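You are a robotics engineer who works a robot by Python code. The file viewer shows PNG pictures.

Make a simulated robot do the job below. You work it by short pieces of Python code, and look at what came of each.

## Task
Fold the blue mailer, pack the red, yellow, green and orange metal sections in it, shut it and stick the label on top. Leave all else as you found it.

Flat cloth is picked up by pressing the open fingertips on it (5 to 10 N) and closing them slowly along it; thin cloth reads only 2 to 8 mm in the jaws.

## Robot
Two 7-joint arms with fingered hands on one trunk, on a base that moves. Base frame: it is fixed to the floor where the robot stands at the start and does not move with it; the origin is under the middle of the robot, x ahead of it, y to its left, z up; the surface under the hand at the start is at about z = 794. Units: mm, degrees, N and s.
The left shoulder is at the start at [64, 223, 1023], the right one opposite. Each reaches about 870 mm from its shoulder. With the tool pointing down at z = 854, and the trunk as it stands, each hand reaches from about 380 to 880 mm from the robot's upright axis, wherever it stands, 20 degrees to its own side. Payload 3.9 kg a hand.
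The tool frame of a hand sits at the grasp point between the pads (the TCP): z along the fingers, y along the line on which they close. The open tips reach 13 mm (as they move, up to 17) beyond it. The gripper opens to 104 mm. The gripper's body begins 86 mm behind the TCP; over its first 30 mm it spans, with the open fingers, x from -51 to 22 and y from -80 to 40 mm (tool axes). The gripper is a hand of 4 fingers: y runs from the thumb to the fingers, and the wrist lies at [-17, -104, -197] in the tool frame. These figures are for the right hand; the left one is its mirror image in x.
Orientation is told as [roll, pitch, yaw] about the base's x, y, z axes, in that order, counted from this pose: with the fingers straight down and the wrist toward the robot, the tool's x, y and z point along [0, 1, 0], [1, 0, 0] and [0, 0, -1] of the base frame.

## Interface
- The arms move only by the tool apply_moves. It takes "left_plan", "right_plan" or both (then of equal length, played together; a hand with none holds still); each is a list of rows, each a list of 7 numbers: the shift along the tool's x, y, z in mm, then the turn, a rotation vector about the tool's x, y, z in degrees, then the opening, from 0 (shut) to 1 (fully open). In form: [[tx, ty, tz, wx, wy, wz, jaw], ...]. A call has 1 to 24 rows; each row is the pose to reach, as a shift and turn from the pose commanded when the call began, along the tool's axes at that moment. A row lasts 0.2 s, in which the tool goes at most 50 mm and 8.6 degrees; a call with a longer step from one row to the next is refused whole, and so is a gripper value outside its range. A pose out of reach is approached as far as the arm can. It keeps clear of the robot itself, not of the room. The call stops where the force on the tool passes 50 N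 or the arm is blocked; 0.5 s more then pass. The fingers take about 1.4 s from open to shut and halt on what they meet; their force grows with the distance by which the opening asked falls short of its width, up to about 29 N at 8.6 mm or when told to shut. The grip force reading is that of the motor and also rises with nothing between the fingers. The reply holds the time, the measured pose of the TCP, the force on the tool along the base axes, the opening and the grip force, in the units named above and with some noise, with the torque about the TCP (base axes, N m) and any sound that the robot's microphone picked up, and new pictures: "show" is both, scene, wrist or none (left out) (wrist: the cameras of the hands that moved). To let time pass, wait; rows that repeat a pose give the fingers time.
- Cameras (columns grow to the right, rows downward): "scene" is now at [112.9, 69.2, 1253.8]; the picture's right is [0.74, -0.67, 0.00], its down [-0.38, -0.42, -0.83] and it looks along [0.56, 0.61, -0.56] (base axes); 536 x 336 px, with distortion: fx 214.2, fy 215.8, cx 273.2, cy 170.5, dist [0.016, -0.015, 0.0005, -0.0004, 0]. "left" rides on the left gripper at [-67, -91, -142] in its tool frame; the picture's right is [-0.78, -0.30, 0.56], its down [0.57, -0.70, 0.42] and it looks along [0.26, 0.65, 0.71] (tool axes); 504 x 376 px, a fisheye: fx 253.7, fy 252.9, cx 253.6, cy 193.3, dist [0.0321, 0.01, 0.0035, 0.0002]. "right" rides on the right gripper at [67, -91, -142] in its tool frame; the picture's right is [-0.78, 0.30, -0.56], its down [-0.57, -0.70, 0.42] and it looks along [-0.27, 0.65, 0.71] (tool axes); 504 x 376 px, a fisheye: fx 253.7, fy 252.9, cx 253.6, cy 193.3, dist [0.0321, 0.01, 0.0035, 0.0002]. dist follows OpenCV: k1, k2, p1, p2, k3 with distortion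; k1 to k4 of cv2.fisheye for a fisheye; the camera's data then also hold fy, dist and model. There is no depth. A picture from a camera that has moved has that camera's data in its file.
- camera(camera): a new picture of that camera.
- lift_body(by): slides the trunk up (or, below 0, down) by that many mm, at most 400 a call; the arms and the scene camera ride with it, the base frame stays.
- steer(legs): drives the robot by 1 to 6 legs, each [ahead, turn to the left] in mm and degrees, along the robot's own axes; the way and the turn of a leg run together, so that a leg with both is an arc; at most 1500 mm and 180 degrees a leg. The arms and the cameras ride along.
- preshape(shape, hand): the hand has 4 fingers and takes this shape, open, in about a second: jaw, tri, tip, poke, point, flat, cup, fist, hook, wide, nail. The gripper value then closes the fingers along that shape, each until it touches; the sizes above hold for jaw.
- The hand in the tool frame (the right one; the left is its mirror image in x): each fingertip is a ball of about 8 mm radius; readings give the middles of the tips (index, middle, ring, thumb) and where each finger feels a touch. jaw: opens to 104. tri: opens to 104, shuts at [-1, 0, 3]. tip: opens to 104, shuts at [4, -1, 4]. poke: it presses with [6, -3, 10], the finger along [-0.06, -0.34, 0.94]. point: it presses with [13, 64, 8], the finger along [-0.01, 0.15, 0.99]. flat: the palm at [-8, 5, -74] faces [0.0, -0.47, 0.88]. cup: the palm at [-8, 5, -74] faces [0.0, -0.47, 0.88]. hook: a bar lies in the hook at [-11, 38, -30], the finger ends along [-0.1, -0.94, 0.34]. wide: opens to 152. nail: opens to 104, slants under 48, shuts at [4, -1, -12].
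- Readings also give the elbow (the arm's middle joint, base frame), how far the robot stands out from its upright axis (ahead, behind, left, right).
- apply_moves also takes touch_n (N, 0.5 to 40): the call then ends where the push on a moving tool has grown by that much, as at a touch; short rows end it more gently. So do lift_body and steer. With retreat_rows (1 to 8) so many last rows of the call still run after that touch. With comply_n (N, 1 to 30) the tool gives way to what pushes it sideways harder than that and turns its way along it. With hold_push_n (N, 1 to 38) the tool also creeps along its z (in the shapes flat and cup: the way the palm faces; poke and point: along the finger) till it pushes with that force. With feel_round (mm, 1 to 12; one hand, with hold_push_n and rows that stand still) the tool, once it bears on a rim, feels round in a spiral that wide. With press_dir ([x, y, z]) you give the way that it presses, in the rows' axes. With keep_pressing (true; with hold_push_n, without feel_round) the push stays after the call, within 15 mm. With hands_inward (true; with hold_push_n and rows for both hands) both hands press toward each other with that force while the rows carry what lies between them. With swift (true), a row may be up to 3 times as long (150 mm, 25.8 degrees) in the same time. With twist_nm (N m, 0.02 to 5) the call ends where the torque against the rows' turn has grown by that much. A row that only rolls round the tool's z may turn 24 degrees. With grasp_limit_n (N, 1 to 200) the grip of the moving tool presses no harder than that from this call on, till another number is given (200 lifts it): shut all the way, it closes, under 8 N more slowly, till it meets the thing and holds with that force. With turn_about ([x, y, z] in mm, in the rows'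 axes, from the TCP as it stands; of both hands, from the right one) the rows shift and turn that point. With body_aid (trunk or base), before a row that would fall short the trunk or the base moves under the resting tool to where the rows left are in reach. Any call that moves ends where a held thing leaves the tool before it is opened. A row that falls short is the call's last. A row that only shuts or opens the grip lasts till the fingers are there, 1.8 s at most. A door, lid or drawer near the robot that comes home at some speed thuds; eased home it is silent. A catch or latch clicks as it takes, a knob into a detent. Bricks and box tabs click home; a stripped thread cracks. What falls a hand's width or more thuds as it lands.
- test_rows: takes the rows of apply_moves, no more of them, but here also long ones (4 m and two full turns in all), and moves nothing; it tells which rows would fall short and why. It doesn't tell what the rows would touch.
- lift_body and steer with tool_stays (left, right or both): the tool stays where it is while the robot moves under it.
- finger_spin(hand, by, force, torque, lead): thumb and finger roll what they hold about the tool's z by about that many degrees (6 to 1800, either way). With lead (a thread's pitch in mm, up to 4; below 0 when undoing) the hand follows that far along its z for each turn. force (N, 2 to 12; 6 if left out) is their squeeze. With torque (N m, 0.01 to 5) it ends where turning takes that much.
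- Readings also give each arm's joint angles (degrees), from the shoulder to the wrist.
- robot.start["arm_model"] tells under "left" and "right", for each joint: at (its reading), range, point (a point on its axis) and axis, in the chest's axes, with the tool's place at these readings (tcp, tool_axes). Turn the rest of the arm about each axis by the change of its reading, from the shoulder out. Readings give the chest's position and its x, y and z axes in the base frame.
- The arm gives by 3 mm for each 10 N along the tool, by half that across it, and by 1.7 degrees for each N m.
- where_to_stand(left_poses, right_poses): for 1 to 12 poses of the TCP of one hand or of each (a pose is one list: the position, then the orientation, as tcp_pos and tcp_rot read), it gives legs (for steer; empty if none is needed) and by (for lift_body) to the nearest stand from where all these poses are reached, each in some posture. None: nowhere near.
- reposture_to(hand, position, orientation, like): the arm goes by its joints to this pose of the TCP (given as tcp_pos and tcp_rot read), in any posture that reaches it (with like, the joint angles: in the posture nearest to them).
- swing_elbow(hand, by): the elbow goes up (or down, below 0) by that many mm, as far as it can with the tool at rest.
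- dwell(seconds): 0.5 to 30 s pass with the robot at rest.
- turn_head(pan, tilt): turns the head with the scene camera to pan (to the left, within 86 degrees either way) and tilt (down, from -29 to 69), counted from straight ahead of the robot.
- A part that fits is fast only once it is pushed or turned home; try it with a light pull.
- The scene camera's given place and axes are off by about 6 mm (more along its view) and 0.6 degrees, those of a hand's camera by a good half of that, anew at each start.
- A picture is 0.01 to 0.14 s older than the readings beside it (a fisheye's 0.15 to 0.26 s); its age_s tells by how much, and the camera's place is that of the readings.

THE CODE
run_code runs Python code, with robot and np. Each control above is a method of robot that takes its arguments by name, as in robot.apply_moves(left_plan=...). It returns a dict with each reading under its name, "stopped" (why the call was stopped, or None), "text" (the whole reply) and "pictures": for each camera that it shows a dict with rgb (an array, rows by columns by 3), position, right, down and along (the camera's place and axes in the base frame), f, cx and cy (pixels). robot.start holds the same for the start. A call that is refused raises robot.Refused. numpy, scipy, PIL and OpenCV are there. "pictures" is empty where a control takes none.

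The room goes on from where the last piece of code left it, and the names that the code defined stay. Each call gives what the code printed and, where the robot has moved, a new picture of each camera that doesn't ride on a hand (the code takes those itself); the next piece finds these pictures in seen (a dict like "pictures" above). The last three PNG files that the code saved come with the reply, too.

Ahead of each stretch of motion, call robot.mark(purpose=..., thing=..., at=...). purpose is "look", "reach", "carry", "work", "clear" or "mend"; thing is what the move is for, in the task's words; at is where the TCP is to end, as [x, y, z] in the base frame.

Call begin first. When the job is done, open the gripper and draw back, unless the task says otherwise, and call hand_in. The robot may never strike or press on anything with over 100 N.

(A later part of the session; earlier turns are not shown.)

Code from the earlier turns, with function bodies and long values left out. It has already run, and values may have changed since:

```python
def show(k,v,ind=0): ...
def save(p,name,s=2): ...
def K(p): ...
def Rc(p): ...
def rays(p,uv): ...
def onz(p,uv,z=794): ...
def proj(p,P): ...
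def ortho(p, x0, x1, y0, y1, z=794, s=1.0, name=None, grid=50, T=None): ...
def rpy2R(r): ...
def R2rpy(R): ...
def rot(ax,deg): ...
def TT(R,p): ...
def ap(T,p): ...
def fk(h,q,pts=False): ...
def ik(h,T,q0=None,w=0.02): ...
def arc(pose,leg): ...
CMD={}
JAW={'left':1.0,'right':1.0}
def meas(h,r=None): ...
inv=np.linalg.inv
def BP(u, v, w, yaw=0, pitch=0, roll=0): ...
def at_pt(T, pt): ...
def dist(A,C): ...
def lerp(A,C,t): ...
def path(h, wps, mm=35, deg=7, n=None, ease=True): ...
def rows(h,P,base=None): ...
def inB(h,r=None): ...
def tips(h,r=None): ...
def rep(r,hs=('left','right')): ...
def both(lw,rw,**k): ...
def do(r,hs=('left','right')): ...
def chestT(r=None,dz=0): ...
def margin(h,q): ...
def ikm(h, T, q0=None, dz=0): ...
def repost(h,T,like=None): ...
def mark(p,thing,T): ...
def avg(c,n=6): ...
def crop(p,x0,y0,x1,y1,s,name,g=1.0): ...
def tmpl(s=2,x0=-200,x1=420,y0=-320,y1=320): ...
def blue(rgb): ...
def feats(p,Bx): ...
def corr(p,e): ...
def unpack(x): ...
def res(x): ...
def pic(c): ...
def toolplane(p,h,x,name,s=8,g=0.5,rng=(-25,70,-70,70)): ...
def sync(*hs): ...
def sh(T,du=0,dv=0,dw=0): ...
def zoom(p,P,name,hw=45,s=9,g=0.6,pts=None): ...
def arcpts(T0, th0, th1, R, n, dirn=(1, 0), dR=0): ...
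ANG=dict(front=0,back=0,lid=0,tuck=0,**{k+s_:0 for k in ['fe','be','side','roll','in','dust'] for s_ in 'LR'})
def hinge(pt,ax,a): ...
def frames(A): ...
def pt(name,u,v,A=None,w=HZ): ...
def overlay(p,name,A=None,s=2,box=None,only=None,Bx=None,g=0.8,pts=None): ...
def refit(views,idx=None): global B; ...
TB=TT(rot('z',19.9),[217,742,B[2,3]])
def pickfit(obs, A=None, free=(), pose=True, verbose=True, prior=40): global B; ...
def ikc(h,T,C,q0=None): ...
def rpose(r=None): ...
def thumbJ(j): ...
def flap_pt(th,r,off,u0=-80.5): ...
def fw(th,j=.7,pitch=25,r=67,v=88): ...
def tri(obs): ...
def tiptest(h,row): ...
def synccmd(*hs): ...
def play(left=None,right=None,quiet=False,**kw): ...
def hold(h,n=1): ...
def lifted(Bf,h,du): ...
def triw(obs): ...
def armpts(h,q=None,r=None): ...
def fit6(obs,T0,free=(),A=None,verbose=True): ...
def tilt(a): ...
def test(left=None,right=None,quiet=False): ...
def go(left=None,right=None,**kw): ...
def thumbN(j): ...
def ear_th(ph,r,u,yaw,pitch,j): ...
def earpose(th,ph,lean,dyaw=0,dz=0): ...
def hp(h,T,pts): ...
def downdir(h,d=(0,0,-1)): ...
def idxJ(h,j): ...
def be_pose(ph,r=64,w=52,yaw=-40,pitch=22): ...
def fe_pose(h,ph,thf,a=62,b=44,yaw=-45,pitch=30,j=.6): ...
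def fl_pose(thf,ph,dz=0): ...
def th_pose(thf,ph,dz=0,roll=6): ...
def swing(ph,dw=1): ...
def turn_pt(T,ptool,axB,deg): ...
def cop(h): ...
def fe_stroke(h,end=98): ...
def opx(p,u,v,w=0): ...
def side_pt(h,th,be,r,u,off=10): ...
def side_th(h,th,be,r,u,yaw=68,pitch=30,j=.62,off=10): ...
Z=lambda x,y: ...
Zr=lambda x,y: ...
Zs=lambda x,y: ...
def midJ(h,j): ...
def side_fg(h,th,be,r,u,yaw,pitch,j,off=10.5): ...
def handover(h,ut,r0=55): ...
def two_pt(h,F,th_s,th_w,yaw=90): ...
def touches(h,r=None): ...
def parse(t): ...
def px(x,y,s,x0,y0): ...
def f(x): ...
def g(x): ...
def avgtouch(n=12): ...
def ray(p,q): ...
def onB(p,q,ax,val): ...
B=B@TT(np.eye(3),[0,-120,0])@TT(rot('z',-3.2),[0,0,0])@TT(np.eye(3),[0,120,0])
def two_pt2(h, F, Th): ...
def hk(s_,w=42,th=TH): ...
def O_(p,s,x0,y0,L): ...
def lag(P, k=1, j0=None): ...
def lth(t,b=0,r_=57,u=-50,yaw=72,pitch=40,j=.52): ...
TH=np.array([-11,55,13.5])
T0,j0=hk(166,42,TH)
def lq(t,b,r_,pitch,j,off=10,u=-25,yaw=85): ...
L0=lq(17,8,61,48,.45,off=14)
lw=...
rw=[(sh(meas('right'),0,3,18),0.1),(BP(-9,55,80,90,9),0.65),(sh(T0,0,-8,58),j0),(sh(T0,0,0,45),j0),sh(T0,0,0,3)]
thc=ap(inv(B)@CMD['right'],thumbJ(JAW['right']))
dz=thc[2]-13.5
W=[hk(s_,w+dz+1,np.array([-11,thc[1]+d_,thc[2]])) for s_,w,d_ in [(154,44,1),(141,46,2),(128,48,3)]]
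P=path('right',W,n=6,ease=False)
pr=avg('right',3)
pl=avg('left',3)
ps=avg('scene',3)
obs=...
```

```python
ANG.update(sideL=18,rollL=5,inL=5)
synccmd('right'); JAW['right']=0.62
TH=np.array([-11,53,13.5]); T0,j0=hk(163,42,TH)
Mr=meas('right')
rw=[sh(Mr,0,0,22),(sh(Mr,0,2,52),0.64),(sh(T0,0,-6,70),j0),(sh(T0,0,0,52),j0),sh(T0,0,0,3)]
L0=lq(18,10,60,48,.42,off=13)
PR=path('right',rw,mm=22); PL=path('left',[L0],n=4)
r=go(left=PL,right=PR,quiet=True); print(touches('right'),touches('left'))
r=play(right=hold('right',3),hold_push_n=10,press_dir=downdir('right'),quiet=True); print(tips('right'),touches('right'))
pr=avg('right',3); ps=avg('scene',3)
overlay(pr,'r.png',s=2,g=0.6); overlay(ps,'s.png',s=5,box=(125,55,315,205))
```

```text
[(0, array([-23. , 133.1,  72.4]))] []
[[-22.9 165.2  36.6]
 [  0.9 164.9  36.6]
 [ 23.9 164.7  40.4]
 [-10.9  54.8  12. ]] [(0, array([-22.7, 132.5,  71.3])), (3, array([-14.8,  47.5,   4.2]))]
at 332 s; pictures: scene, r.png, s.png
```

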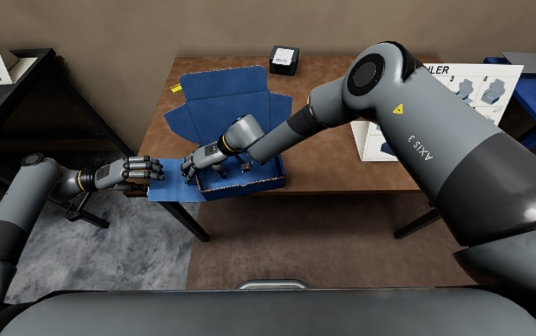

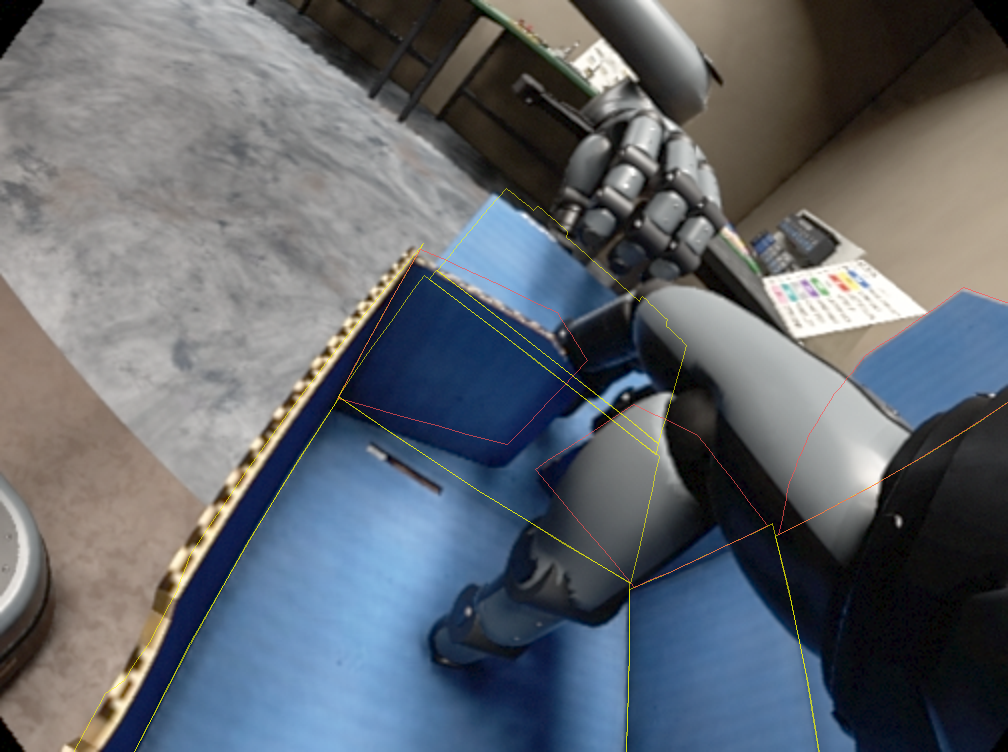

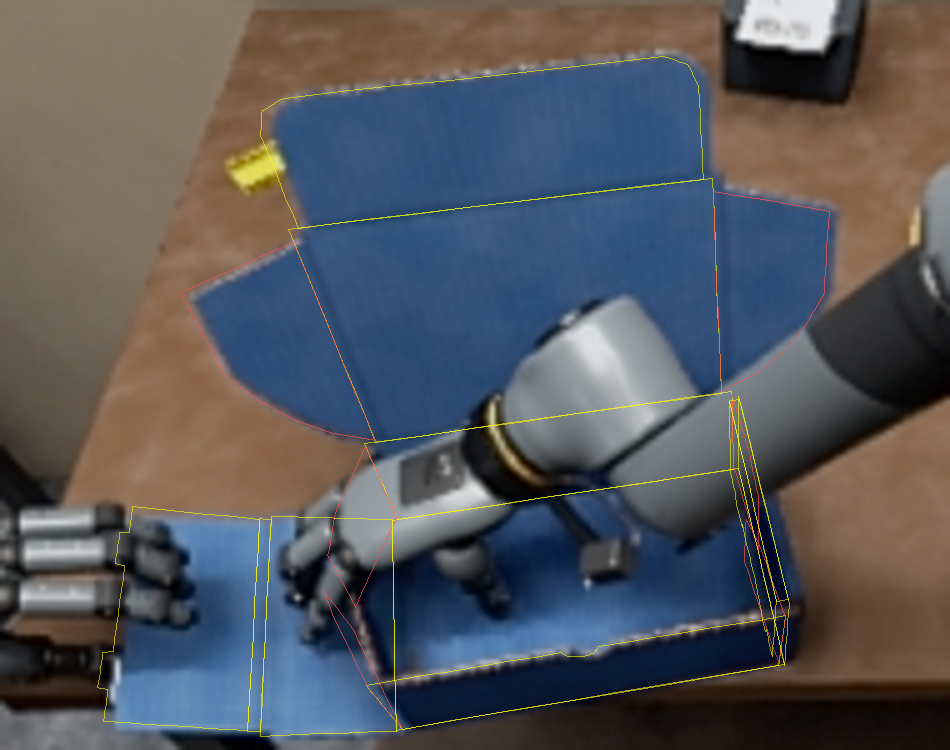

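```python
thc=ap(inv(B)@CMD['right'],thumbJ(JAW['right'])); dz=thc[2]-13.5
W=[hk(s_,w+dz+1,np.array([-11,thc[1]+d_,thc[2]])) for s_,w,d_ in [(152,44,1),(138,46,2),(122,48,3)]]
P=path('right',W,n=6,ease=False)
mark('work','blue mailer: left ears',P[-1][0])
r=go(right=P+[P[-1]],hold_push_n=10,press_dir=downdir('right'),keep_pressing=True); print(tips('right'),touches('right'),tips('left'),touches('left'))
pr=avg('right',3); pl=avg('left',3); ps=avg('scene',3)
ANG.update(feL=92,beL=92)
overlay(pr,'r.png',s=2,g=0.6); overlay(pl,'l.png',s=2,g=0.5); overlay(ps,'s.png',s=5,box=(125,55,315,205))
```

```text
t 334.1 stopped: None
  > right_still pressing with: 10
  > right_touch: [-, -, -, [4.9, -35.5, 12.5]]
  > right joints allow a turn about the tool's z of: [100.0, -60.0]
  right B [-11.7  90.2  31.4] [ -0.1 -28.3  90.3] F [-0.4  4.2 12.7] M [-24.   1.  -4.] w 57.2 gf 0.0 err [4.2 0.4] q [  83   17 -124   74   47   34   33]
[[-21.6 125.5  44.4]
 [ -0.5 125.4  45.6]
 [ 21.  122.9  49.4]
 [-13.1  63.2  12.9]] [(3, array([-16.4,  64.8,   3.5]))] [[-30.8 220.5  89. ]
 [-11.2 222.8  88.7]
 [  9.8 226.5  92.3]
 [-26.3 263.   44.3]] []
at 336 s; pictures: scene, r.png, l.png, s.png
```

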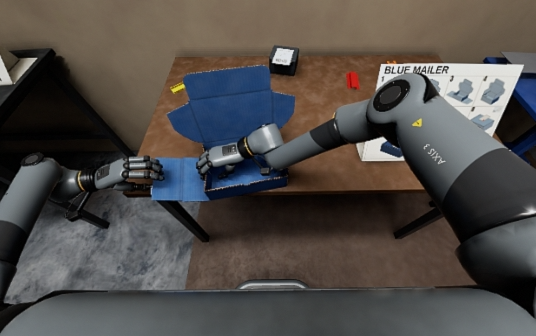

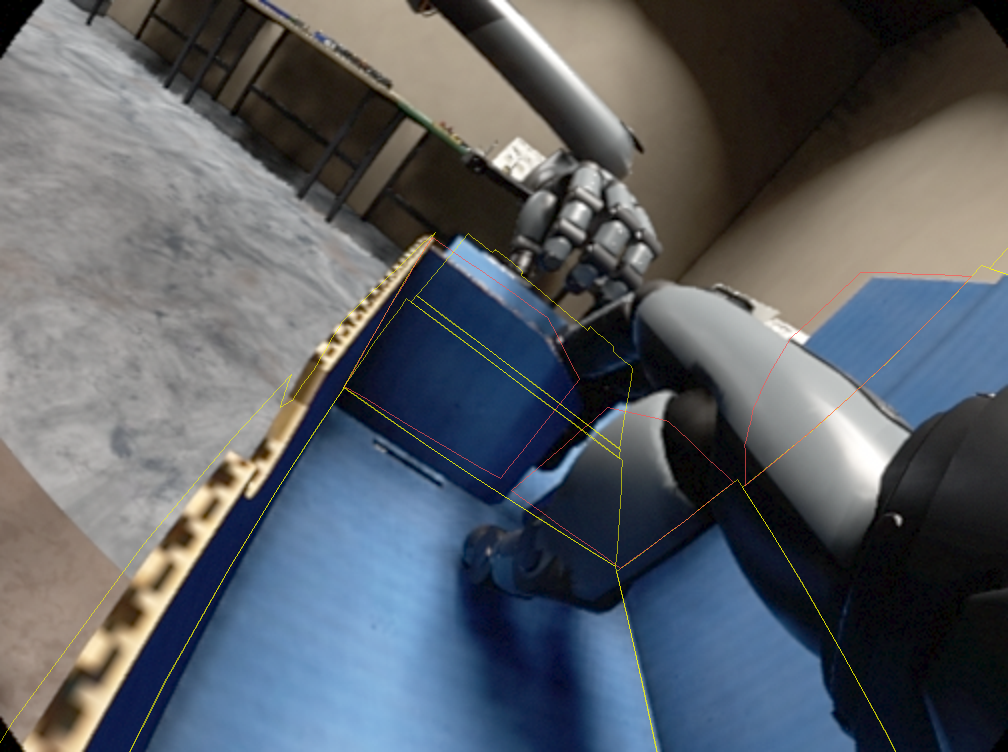

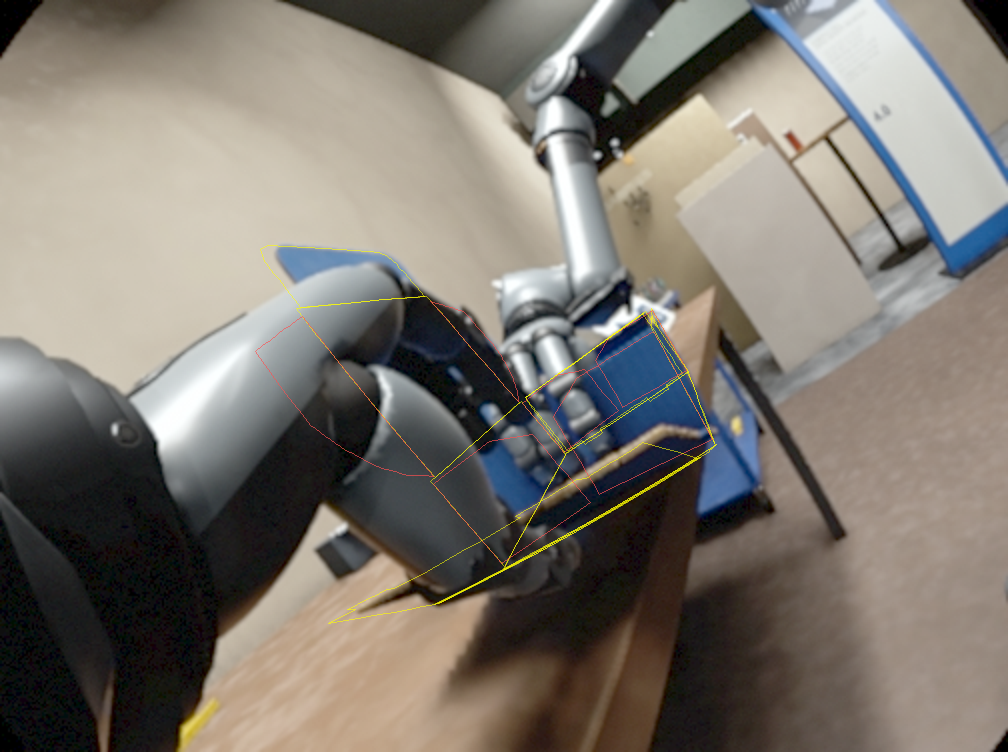

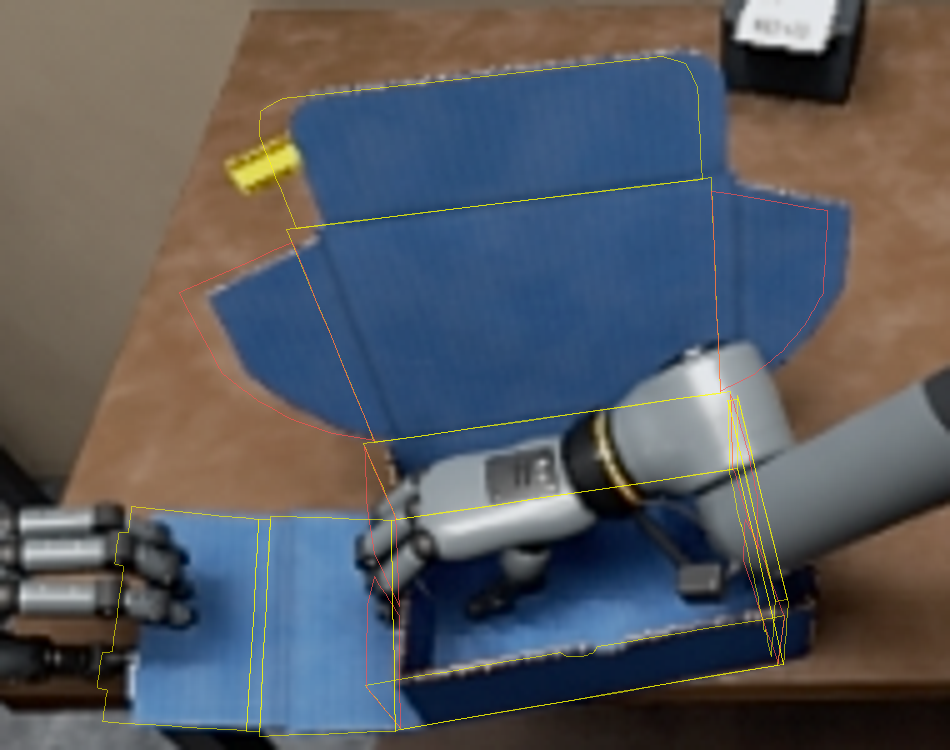

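```python
obs=O_(pr,2,0,0,[(494,504,'feL',-83.5,197),(429,238,'front',-157,120),(409,463,'base',-42.5,117),(460,238,'inL',-75,282),(338,408,'base',-79,118.5)])+\
 O_(pl,2,0,0,[(352,612,'inL',75,282),(660,426,'inL',-75,282)])+\
 O_(ps,5,125,55,[(134,720,'inL',-75,282),(401,684,'front',-157,120),(815,608,'front',-157,-120),(810,655,'base',-80.5,-123.75),(208,297,'dustL',286,180),(851,204,'dustR',286,-180),(428,725,'base',-80.5,123.75)])
pickfit(obs,free=('feL','front','back','sideL'))
print(tips('right'),tips('left'))
overlay(pr,'r.png',s=2,g=0.6); overlay(ps,'s.png',s=5,box=(125,55,315,205))
```

```text
pickfit [  1.9 -14.5   1.2] {'feL': np.float64(95.1), 'front': np.float64(85.1), 'back': np.float64(87.6), 'sideL': np.float64(16.8)} [ 1.2  0.2 -0.4  0.2 -1.5  0.8 -0.9 -0.9 -4.1  1.7 -0.6 -0.8 -1.2  1.6 -0.9  0.5 -1.8 -1.3 -1.6 -1.4 -1.2 -0.7 -1.6 -0.1 -0.9  0.3 -1.8 -0.1]
[[-20.7 140.4  44.4]
 [  0.4 139.9  45.6]
 [ 21.8 137.   49.4]
 [-13.5  78.   12.9]] [[-28.  235.6  89. ]
 [ -8.3 237.5  88.7]
 [ 12.7 240.8  92.3]
 [-22.7 278.   44.3]]
at 336 s; pictures: r.png, s.png
```

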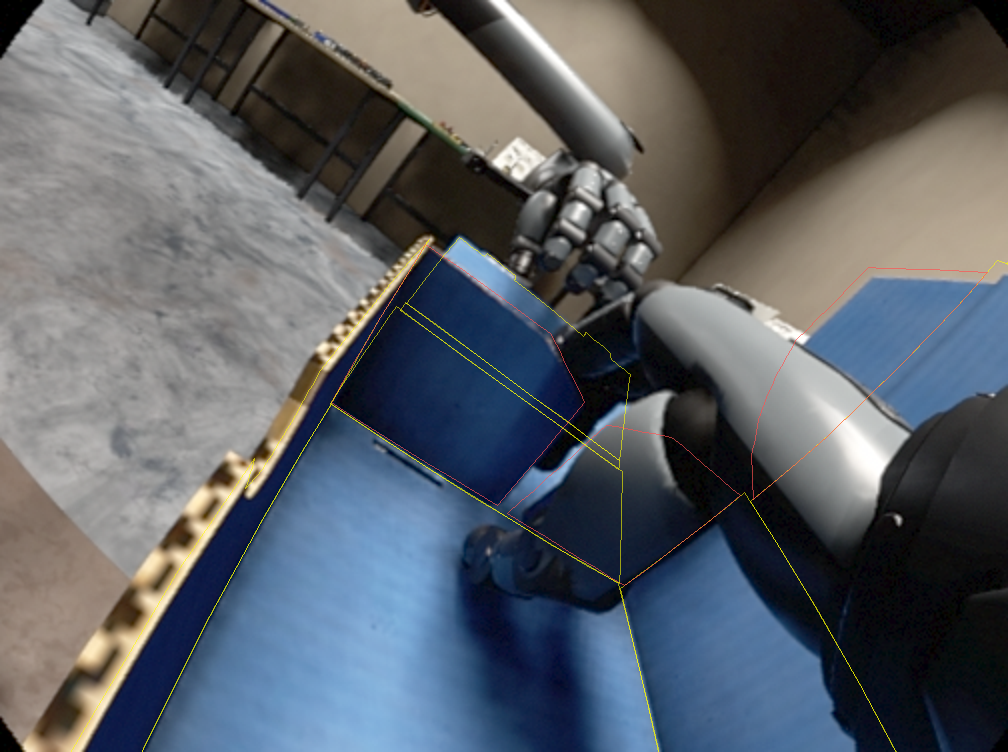

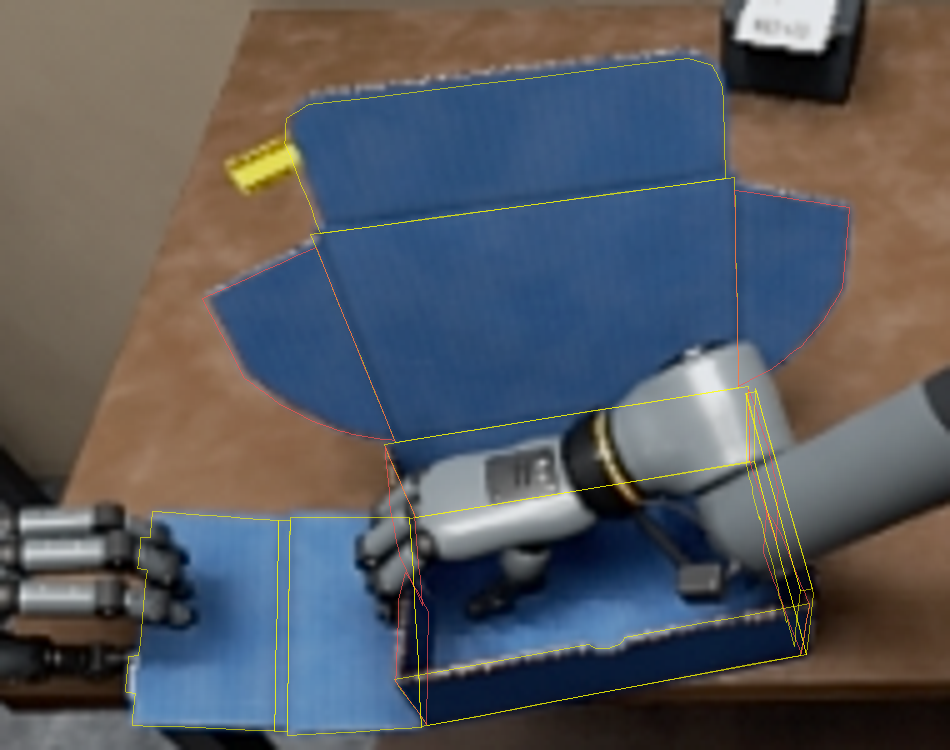

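```python
W=[lq(17,10,58,48,.42,off=13)]+[lq(t,b,r_,p,j_,off=o) for t,b,r_,p,j_,o in [(22,12,57,47,.42,11),(30,14,56,43,.38,10),(38,15,56,38,.33,10),(46,15,56,33,.26,10),(52,15,56,28,.2,9.5),(56,15,56,25,.1,8.5),(56,15,56,24,0,7)]]
mark('work','blue mailer: left side wall',W[-1][0])
P=lag(path('left',W,mm=14),1); print(len(P)); r=go(left=P+[P[-1]],grasp_limit_n=18); rep(r,('right',)); print(tips('left'),touches('left'),tips('right'),touches('right'))
ANG.update(sideL=56,rollL=7.5,inL=7.5)
pr=avg('right',3); pl=avg('left',3); ps=avg('scene',3)
overlay(pr,'r.png',s=2,g=0.6); overlay(pl,'l.png',s=2,g=0.5); overlay(ps,'s.png',s=5,box=(125,55,315,205))
```

```text
11
t 338.9 stopped: None
  > left_mean force: [-0.56, 0.92, 0.1]
  > left_touch: [[-6.8, 4.5, 1.4], [11.7, 5.5, 1.8], [31.2, 8.4, 0.8], [-1.2, 1.7, 0.8]]
  > right_mean force: [1.31, -1.84, 8.76]
  > right_still pressing with: 10
  > right_touch: [[13.9, 30.9, -35.7], -, -, [4.8, -28.5, 11.7]]
  > left joints allow a turn about the tool's z of: [140.0, -50.0]
  left B [-24.1 187.4 130.4] [  0.1 -24.1 -85.3] F [-0.3  0.7  1.4] M [-2.  0. -7.] w 11.9 gf 17.6 err [2.  0.3] q [-10  73   0 114 128 -58 -72]
t 338.9 stopped: None
  > left_mean force: [-0.56, 0.92, 0.1]
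  > left_touch: [[-6.8, 4.5, 1.4], [11.7, 5.5, 1.8], [31.2, 8.4, 0.8], [-1.2, 1.7, 0.8]]
  > right_mean force: [1.31, -1.84, 8.76]
  > right_still pressing with: 10
  > right_touch: [[13.9, 30.9, -35.7], -, -, [4.8, -28.5, 11.7]]
  > left joints allow a turn about the tool's z of: [140.0, -50.0]
  right B [-10.3 103.   28.1] [ -0.2 -28.3  88.8] F [ 0.9 -2.8  9.6] M [-20.  -0.  -4.] w 37.3 gf 0.9 err [3.1 0.4] q [  82   17 -124   74   47   34   33]
[[-31.3 177.8 132.5]
 [-12.4 175.9 132.7]
 [  7.7 177.5 136. ]
 [-25.3 190.9 130.5]] [(0, array([-30.5, 182.2, 130.9])), (1, array([-12. , 182.7, 131. ])), (2, array([  7.7, 182.1, 133.1])), (3, array([-25.1, 185.4, 130.3]))] [[-19.  127.6  36.7]
 [  1.3 127.4  36.1]
 [ 21.3 121.5  36.8]
 [-12.1  82.3  14.3]] [(0, array([-24.1, 113.6,  74.1])), (3, array([-15.4,  83.5,   4.2]))]
at 339 s; pictures: scene, r.png, l.png, s.png
```

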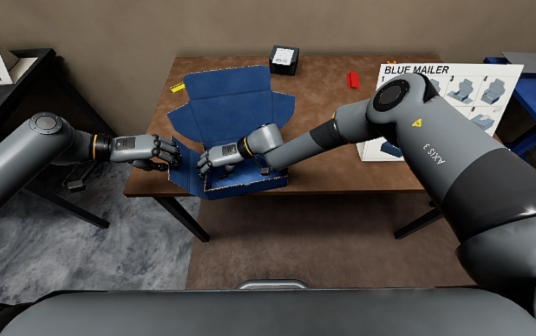

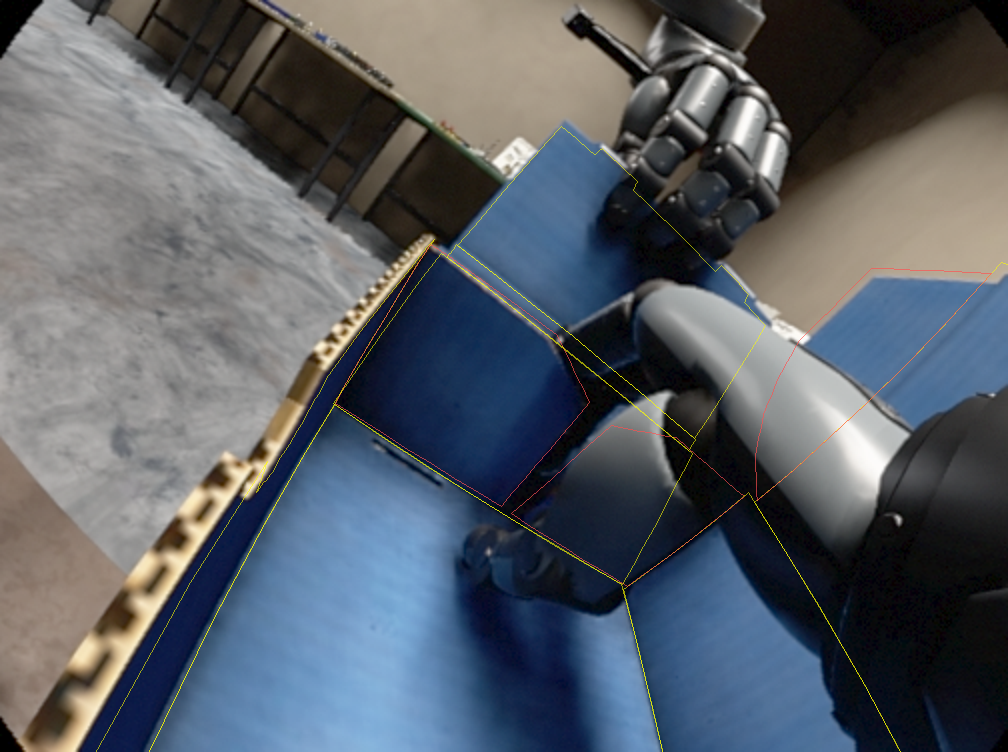

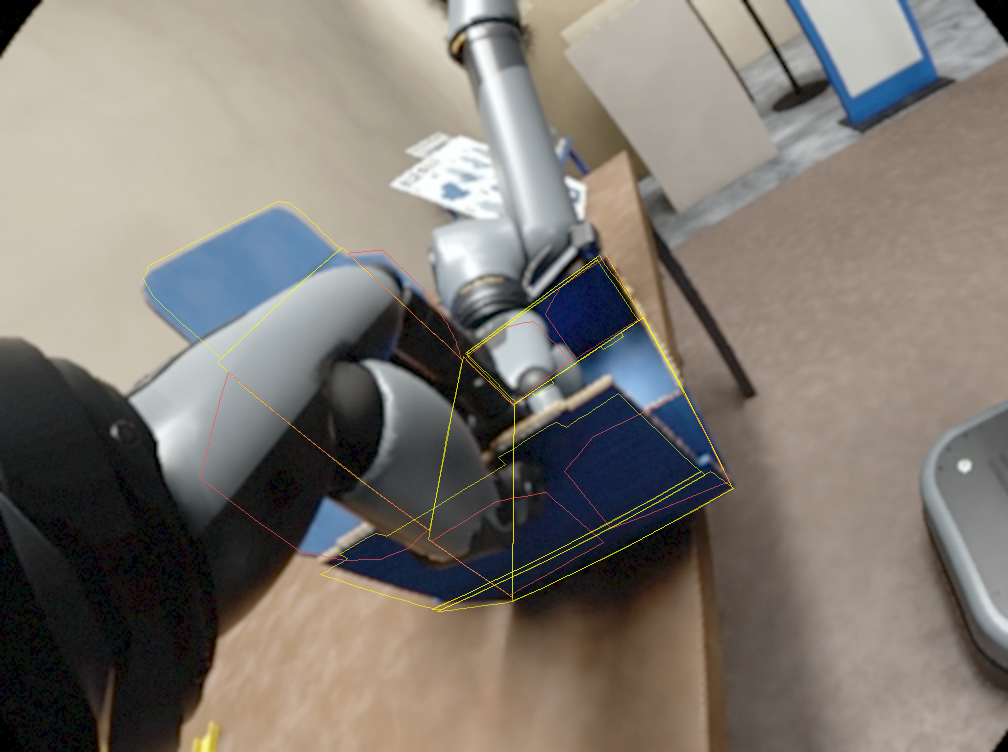

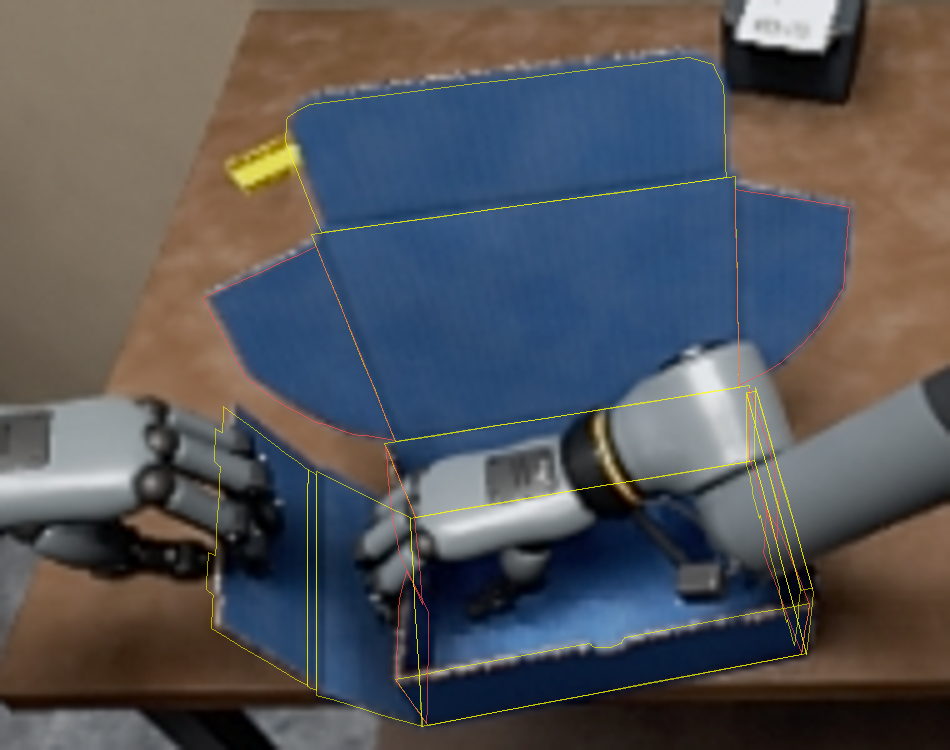

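```python
synccmd('right'); JAW['right']=0.38
Mr=meas('right'); TRb=BP(-5,-48,19,90,0)
rw=[sh(Mr,0,0,25),sh(Mr,0,-2,52),(sh(Mr,0,-35,62),0.36),(BP(-6,-15,78,90,9),0.1),(BP(-5,-46,42,90,0),0.0),(TRb,0.0)]
PR=path('right',rw,mm=26)
mark('reach','blue mailer: base, to hold it down',TRb)
r=go(right=PR[:-3]); rep(r,('left',)); print(touches('left'))
pr=avg('right',3); pl=avg('left',3); ps=avg('scene',3)
overlay(pr,'r.png',s=2,g=0.6); overlay(pl,'l.png',s=2,g=0.5); overlay(ps,'s.png',s=5,box=(125,55,315,205))
```

```text
t 341.2 stopped: None
  > left_touch: [[-6.7, 4.0, 2.9], [11.4, 5.2, 4.7], [30.7, 6.0, 0.7], [-1.6, 2.5, 0.4]]
  > right joints allow a turn about the tool's z of: [190.0, -130.0]
  right B [ -5.3 -19.7  69.8] [-0.1 -7.4 90.1] F [-0.8  0.1  0.8] M [3. 2. 1.] w 16.6 gf 0.0 err [2.1 0.2] q [ 104   27 -139   89   38   31   47]
t 341.2 stopped: None
  > left_touch: [[-6.7, 4.0, 2.9], [11.4, 5.2, 4.7], [30.7, 6.0, 0.7], [-1.6, 2.5, 0.4]]
  > right joints allow a turn about the tool's z of: [190.0, -130.0]
  left B [-24.1 188.7 128.5] [  0.  -24.1 -85.3] F [-0.6 -0.5 -0.1] M [-3. -1. -5.] w 7.0 gf 18.0 err [0.5 0.3] q [-10  73   0 114 128 -58 -72]
[(0, array([-30.3, 183.3, 127.5])), (1, array([-12.1, 183. , 126.3])), (2, array([  7. , 185.5, 130.3])), (3, array([-25.4, 186.1, 129.1]))]
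at 341 s; pictures: scene, r.png, l.png, s.png
```

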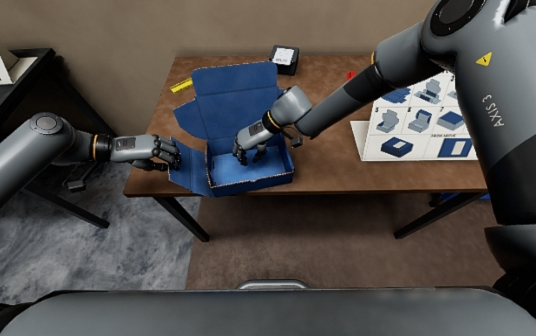

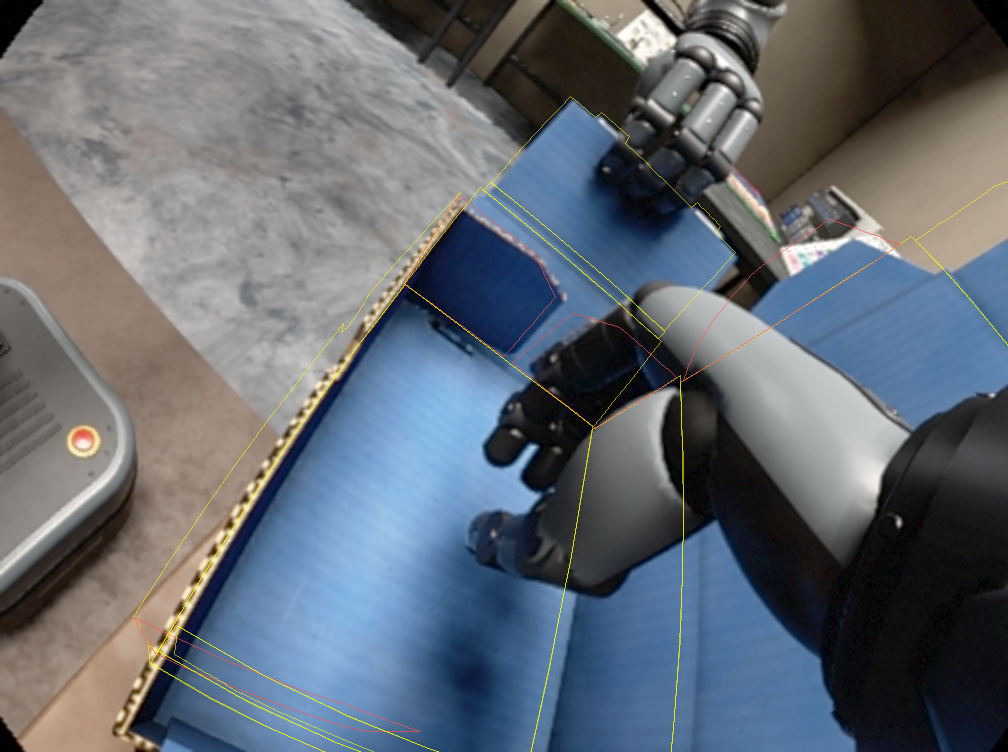

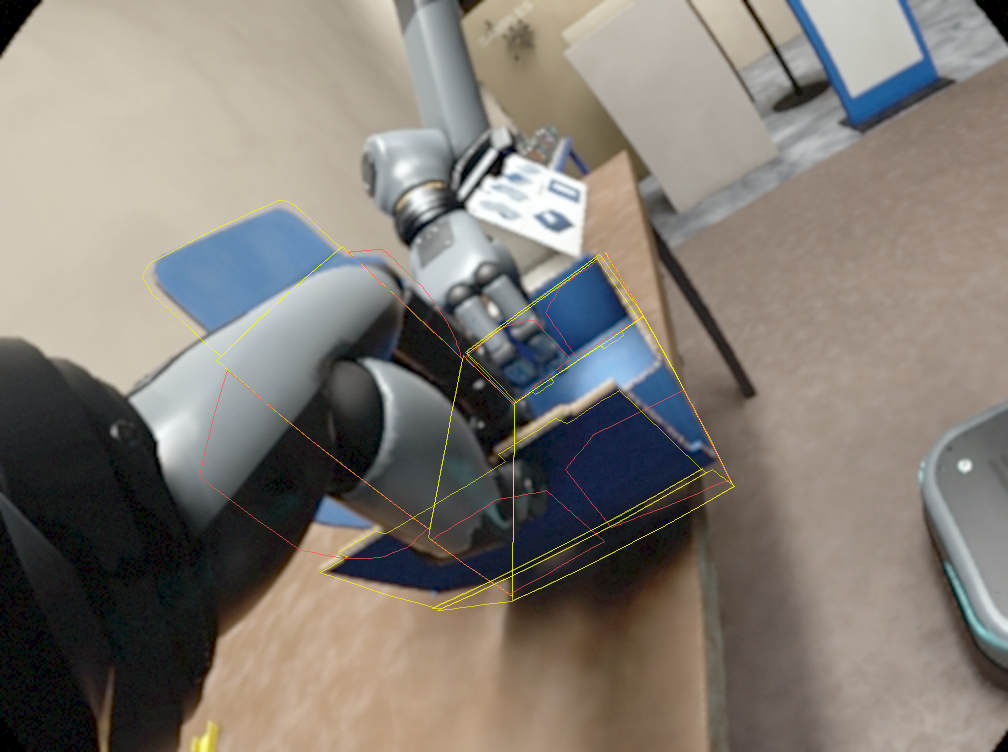

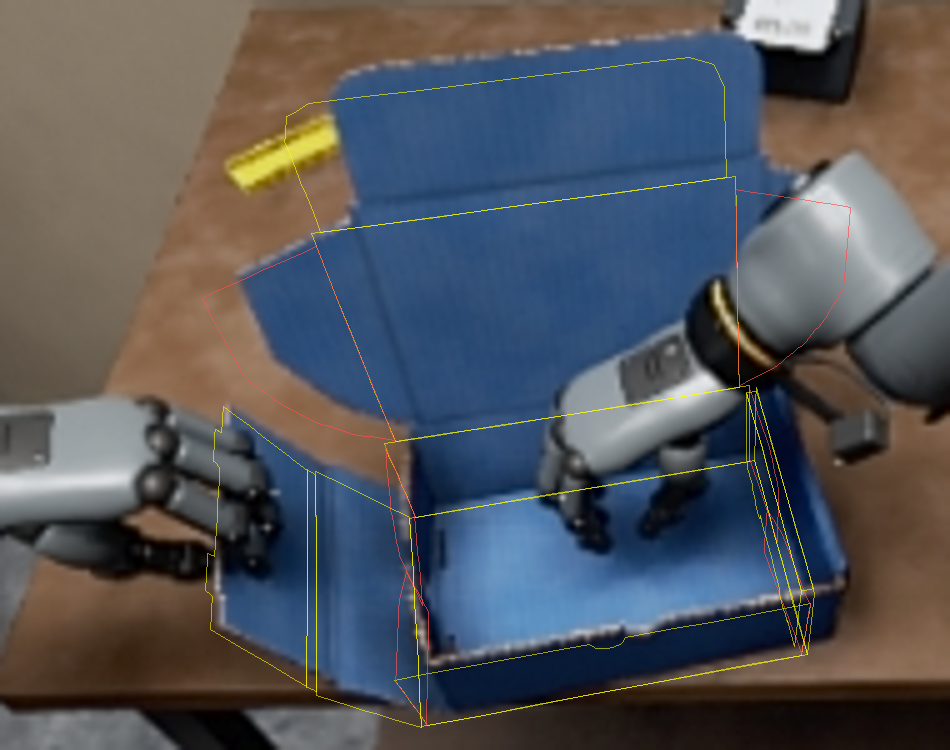

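```python
TRb=BP(3,-58,22,90,0)
r=go(right=path('right',[(BP(2,-52,48,90,0),0.0),(TRb,0.0)],mm=22),quiet=True)
r=play(right=hold('right',6),hold_push_n=16,press_dir=downdir('right'),keep_pressing=True); rep(r,('left',)); print(tips('right'),touches('right'),touches('left'))
pr=avg('right',3); pl=avg('left',3); ps=avg('scene',3)
overlay(pr,'r.png',s=2,g=0.6); overlay(pl,'l.png',s=2,g=0.5); overlay(ps,'s.png',s=5,box=(125,55,315,205))
```

```text
t 343.9 stopped: None
  > left_mean force: [2.04, -1.61, 0.12]
  > left_touch: [[-6.8, 5.1, 2.7], [10.4, 5.6, 4.6], [30.8, 6.4, 2.3], [-2.2, 1.8, 0.1]]
  > right_mean force: [-1.68, -0.28, 12.16]
  > right_still pressing with: 16
  > right joints allow a turn about the tool's z of: [200.0, -70.0]
  right B [  2.9 -55.7  17.3] [ 0.3 -0.5 90. ] F [-1.9  0.9 16.1] M [ 8. 19.  2.] w 0.1 gf 28.6 err [7.5 0.6] q [  96   25 -139   79   23   31   57]
t 343.9 stopped: None
  > left_mean force: [2.04, -1.61, 0.12]
  > left_touch: [[-6.8, 5.1, 2.7], [10.4, 5.6, 4.6], [30.8, 6.4, 2.3], [-2.2, 1.8, 0.1]]
  > right_mean force: [-1.68, -0.28, 12.16]
  > right_still pressing with: 16
  > right joints allow a turn about the tool's z of: [200.0, -70.0]
  left B [-26.1 186.2 126. ] [  0.1 -24.1 -85.3] F [ 0.8 -2.6  0.4] M [ 0. -7. -3.] w 6.6 gf 17.4 err [3.9 0.3] q [ -9  72  -1 114 127 -58 -73]
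[[ -4.1 -53.9  12.5]
 [ 13.4 -53.1  14.2]
 [ 32.9 -50.4  16.5]
 [  5.  -57.7  16.9]] [] [(0, array([-32.4, 179.9, 125.6])), (1, array([-15.2, 180.1, 124.1])), (2, array([  5.2, 182. , 126.5])), (3, array([-28.2, 184.3, 126.6]))]
at 344 s; pictures: scene, r.png, l.png, s.png
```

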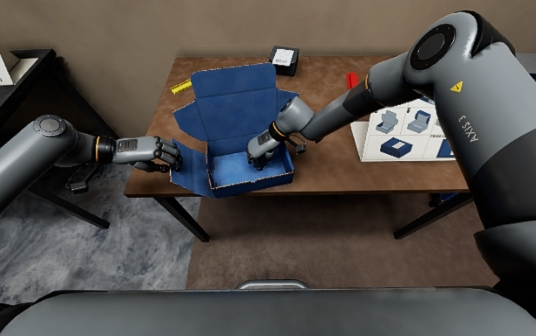

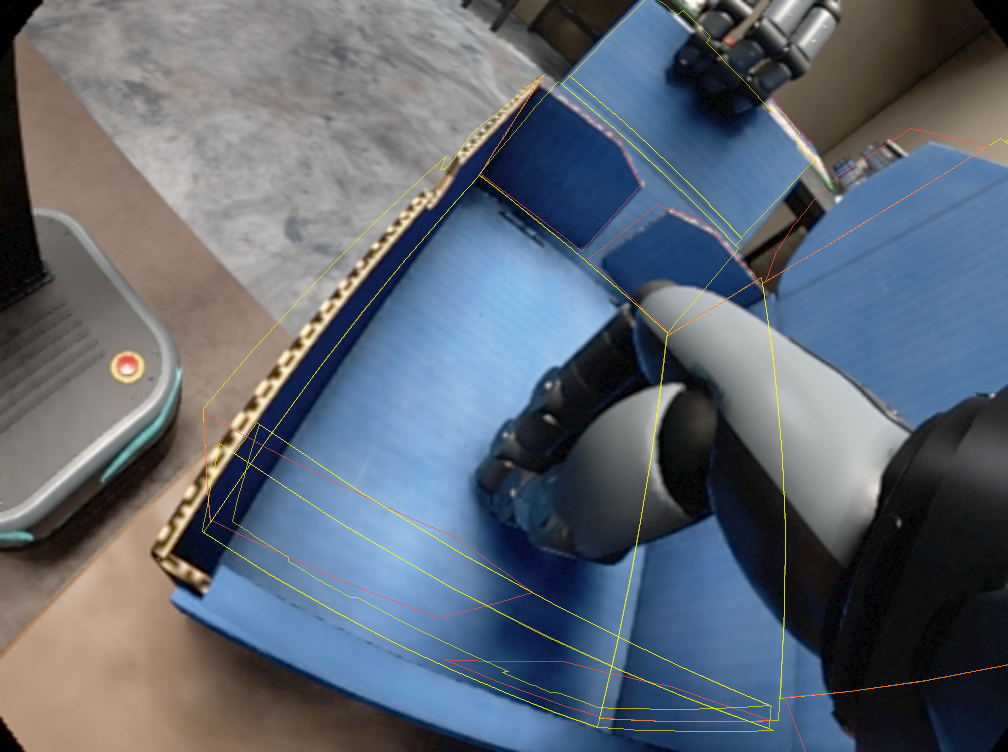

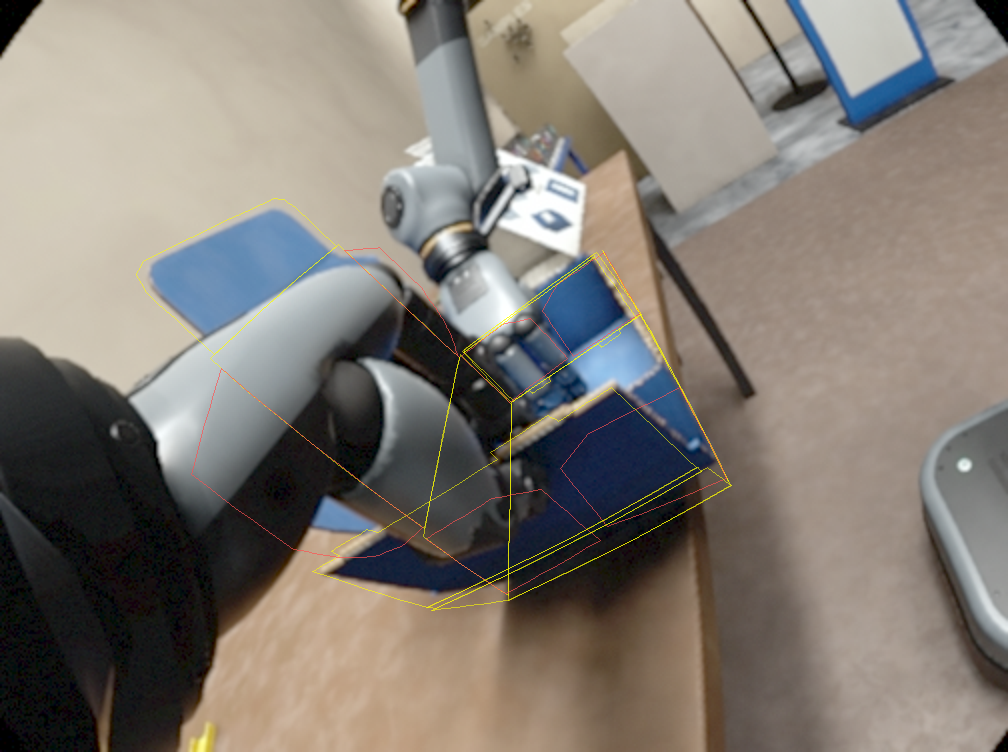

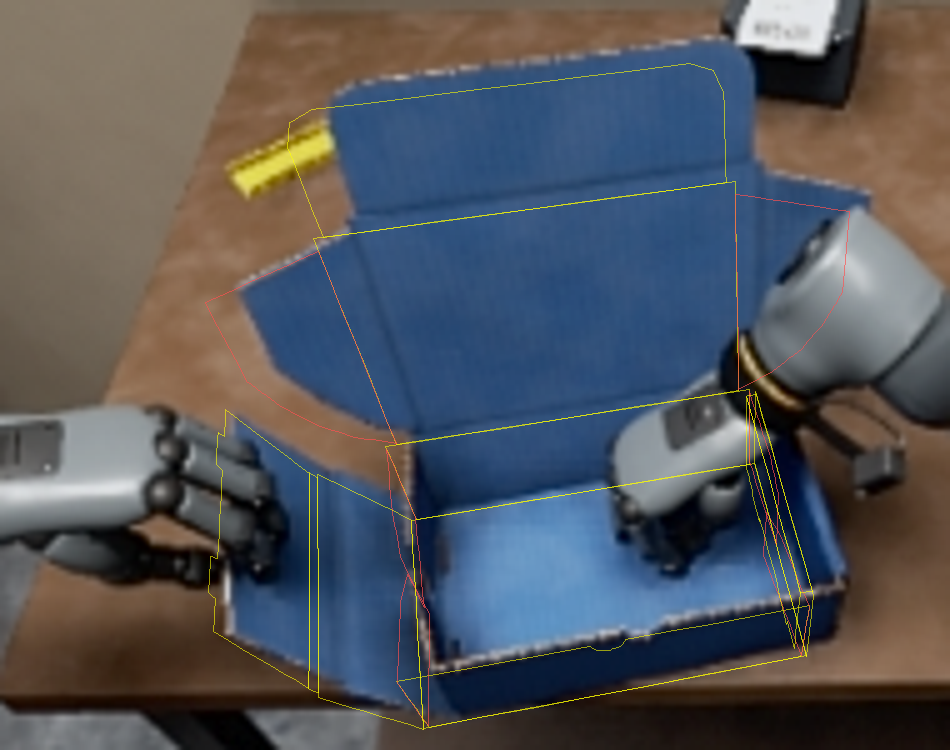

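```python
obs=O_(pr,2,0,0,[(585,249,'feL',-83.5,197),(644,184,'feL',-140,197),(541,79,'front',-157,120),(160,550,'front',-157,-120),(521,226,'base',-42.5,117),(603,266,'beL',83.5,197),(670,208,'beL',140,197),(818,162,'inL',75,282)])+\
 O_(pl,2,0,0,[(328,572,'inL',75,282),(613,384,'inL',-75,282),(700,452,'sideL',-81,201)])+\
 O_(ps,5,125,55,[(232,633,'inL',-75,282),(437,668,'front',-157,120),(845,585,'front',-157,-120),(835,635,'base',-80.5,-123.75),(240,290,'dustL',286,180),(870,194,'dustR',286,-180),(452,712,'base',-80.5,123.75)])
pickfit(obs,free=('feL','beL','front','back','sideL','inL'))
print(tips('right'),tips('left')); print('table edge in B',[np.round(ap(inv(B)@TB,np.array([-10,-a,0])),0) for a in (60,200,330,460)])
overlay(pr,'r.png',s=2,g=0.6); overlay(ps,'s.png',s=5,box=(125,55,315,205)); overlay(pl,'l.png',s=2,g=0.5)
```

```text
pickfit [  6.5 -20.8   1.5] {'feL': np.float64(79.0), 'beL': np.float64(73.4), 'front': np.float64(83.9), 'back': np.float64(86.0), 'sideL': np.float64(50.3), 'inL': np.float64(8.8)} [-0.4  0.4 -1.2 -0.2 -3.1  3.   1.2 -1.4 -1.1  5.8 -2.4 -3.3 -1.1 -0.  -5.1  4.4 -0.9 -2.   0.5  0.7 -1.9 -0.3  1.3 -0.6 -0.3  0.2 -0.7  0.  -0.2 -0.2 -0.3
 -0.8 -0.2 -1.5  1.   0.4]
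[[-11.5 -32.8  12.5]
 [  6.  -32.5  14.2]
 [ 25.6 -30.3  16.5]
 [ -2.5 -36.9  16.9]] [[-34.2 196.8 127.3]
 [-15.3 196.4 127.2]
 [  3.7 197.6 129.2]
 [-28.3 211.  123.9]]
table edge in B [array([-13., 351.,   0.]), array([-42., 215.,   0.]), array([-69.,  87.,   0.]), array([-96., -40.,   0.])]
at 344 s; pictures: r.png, s.png, l.png
```

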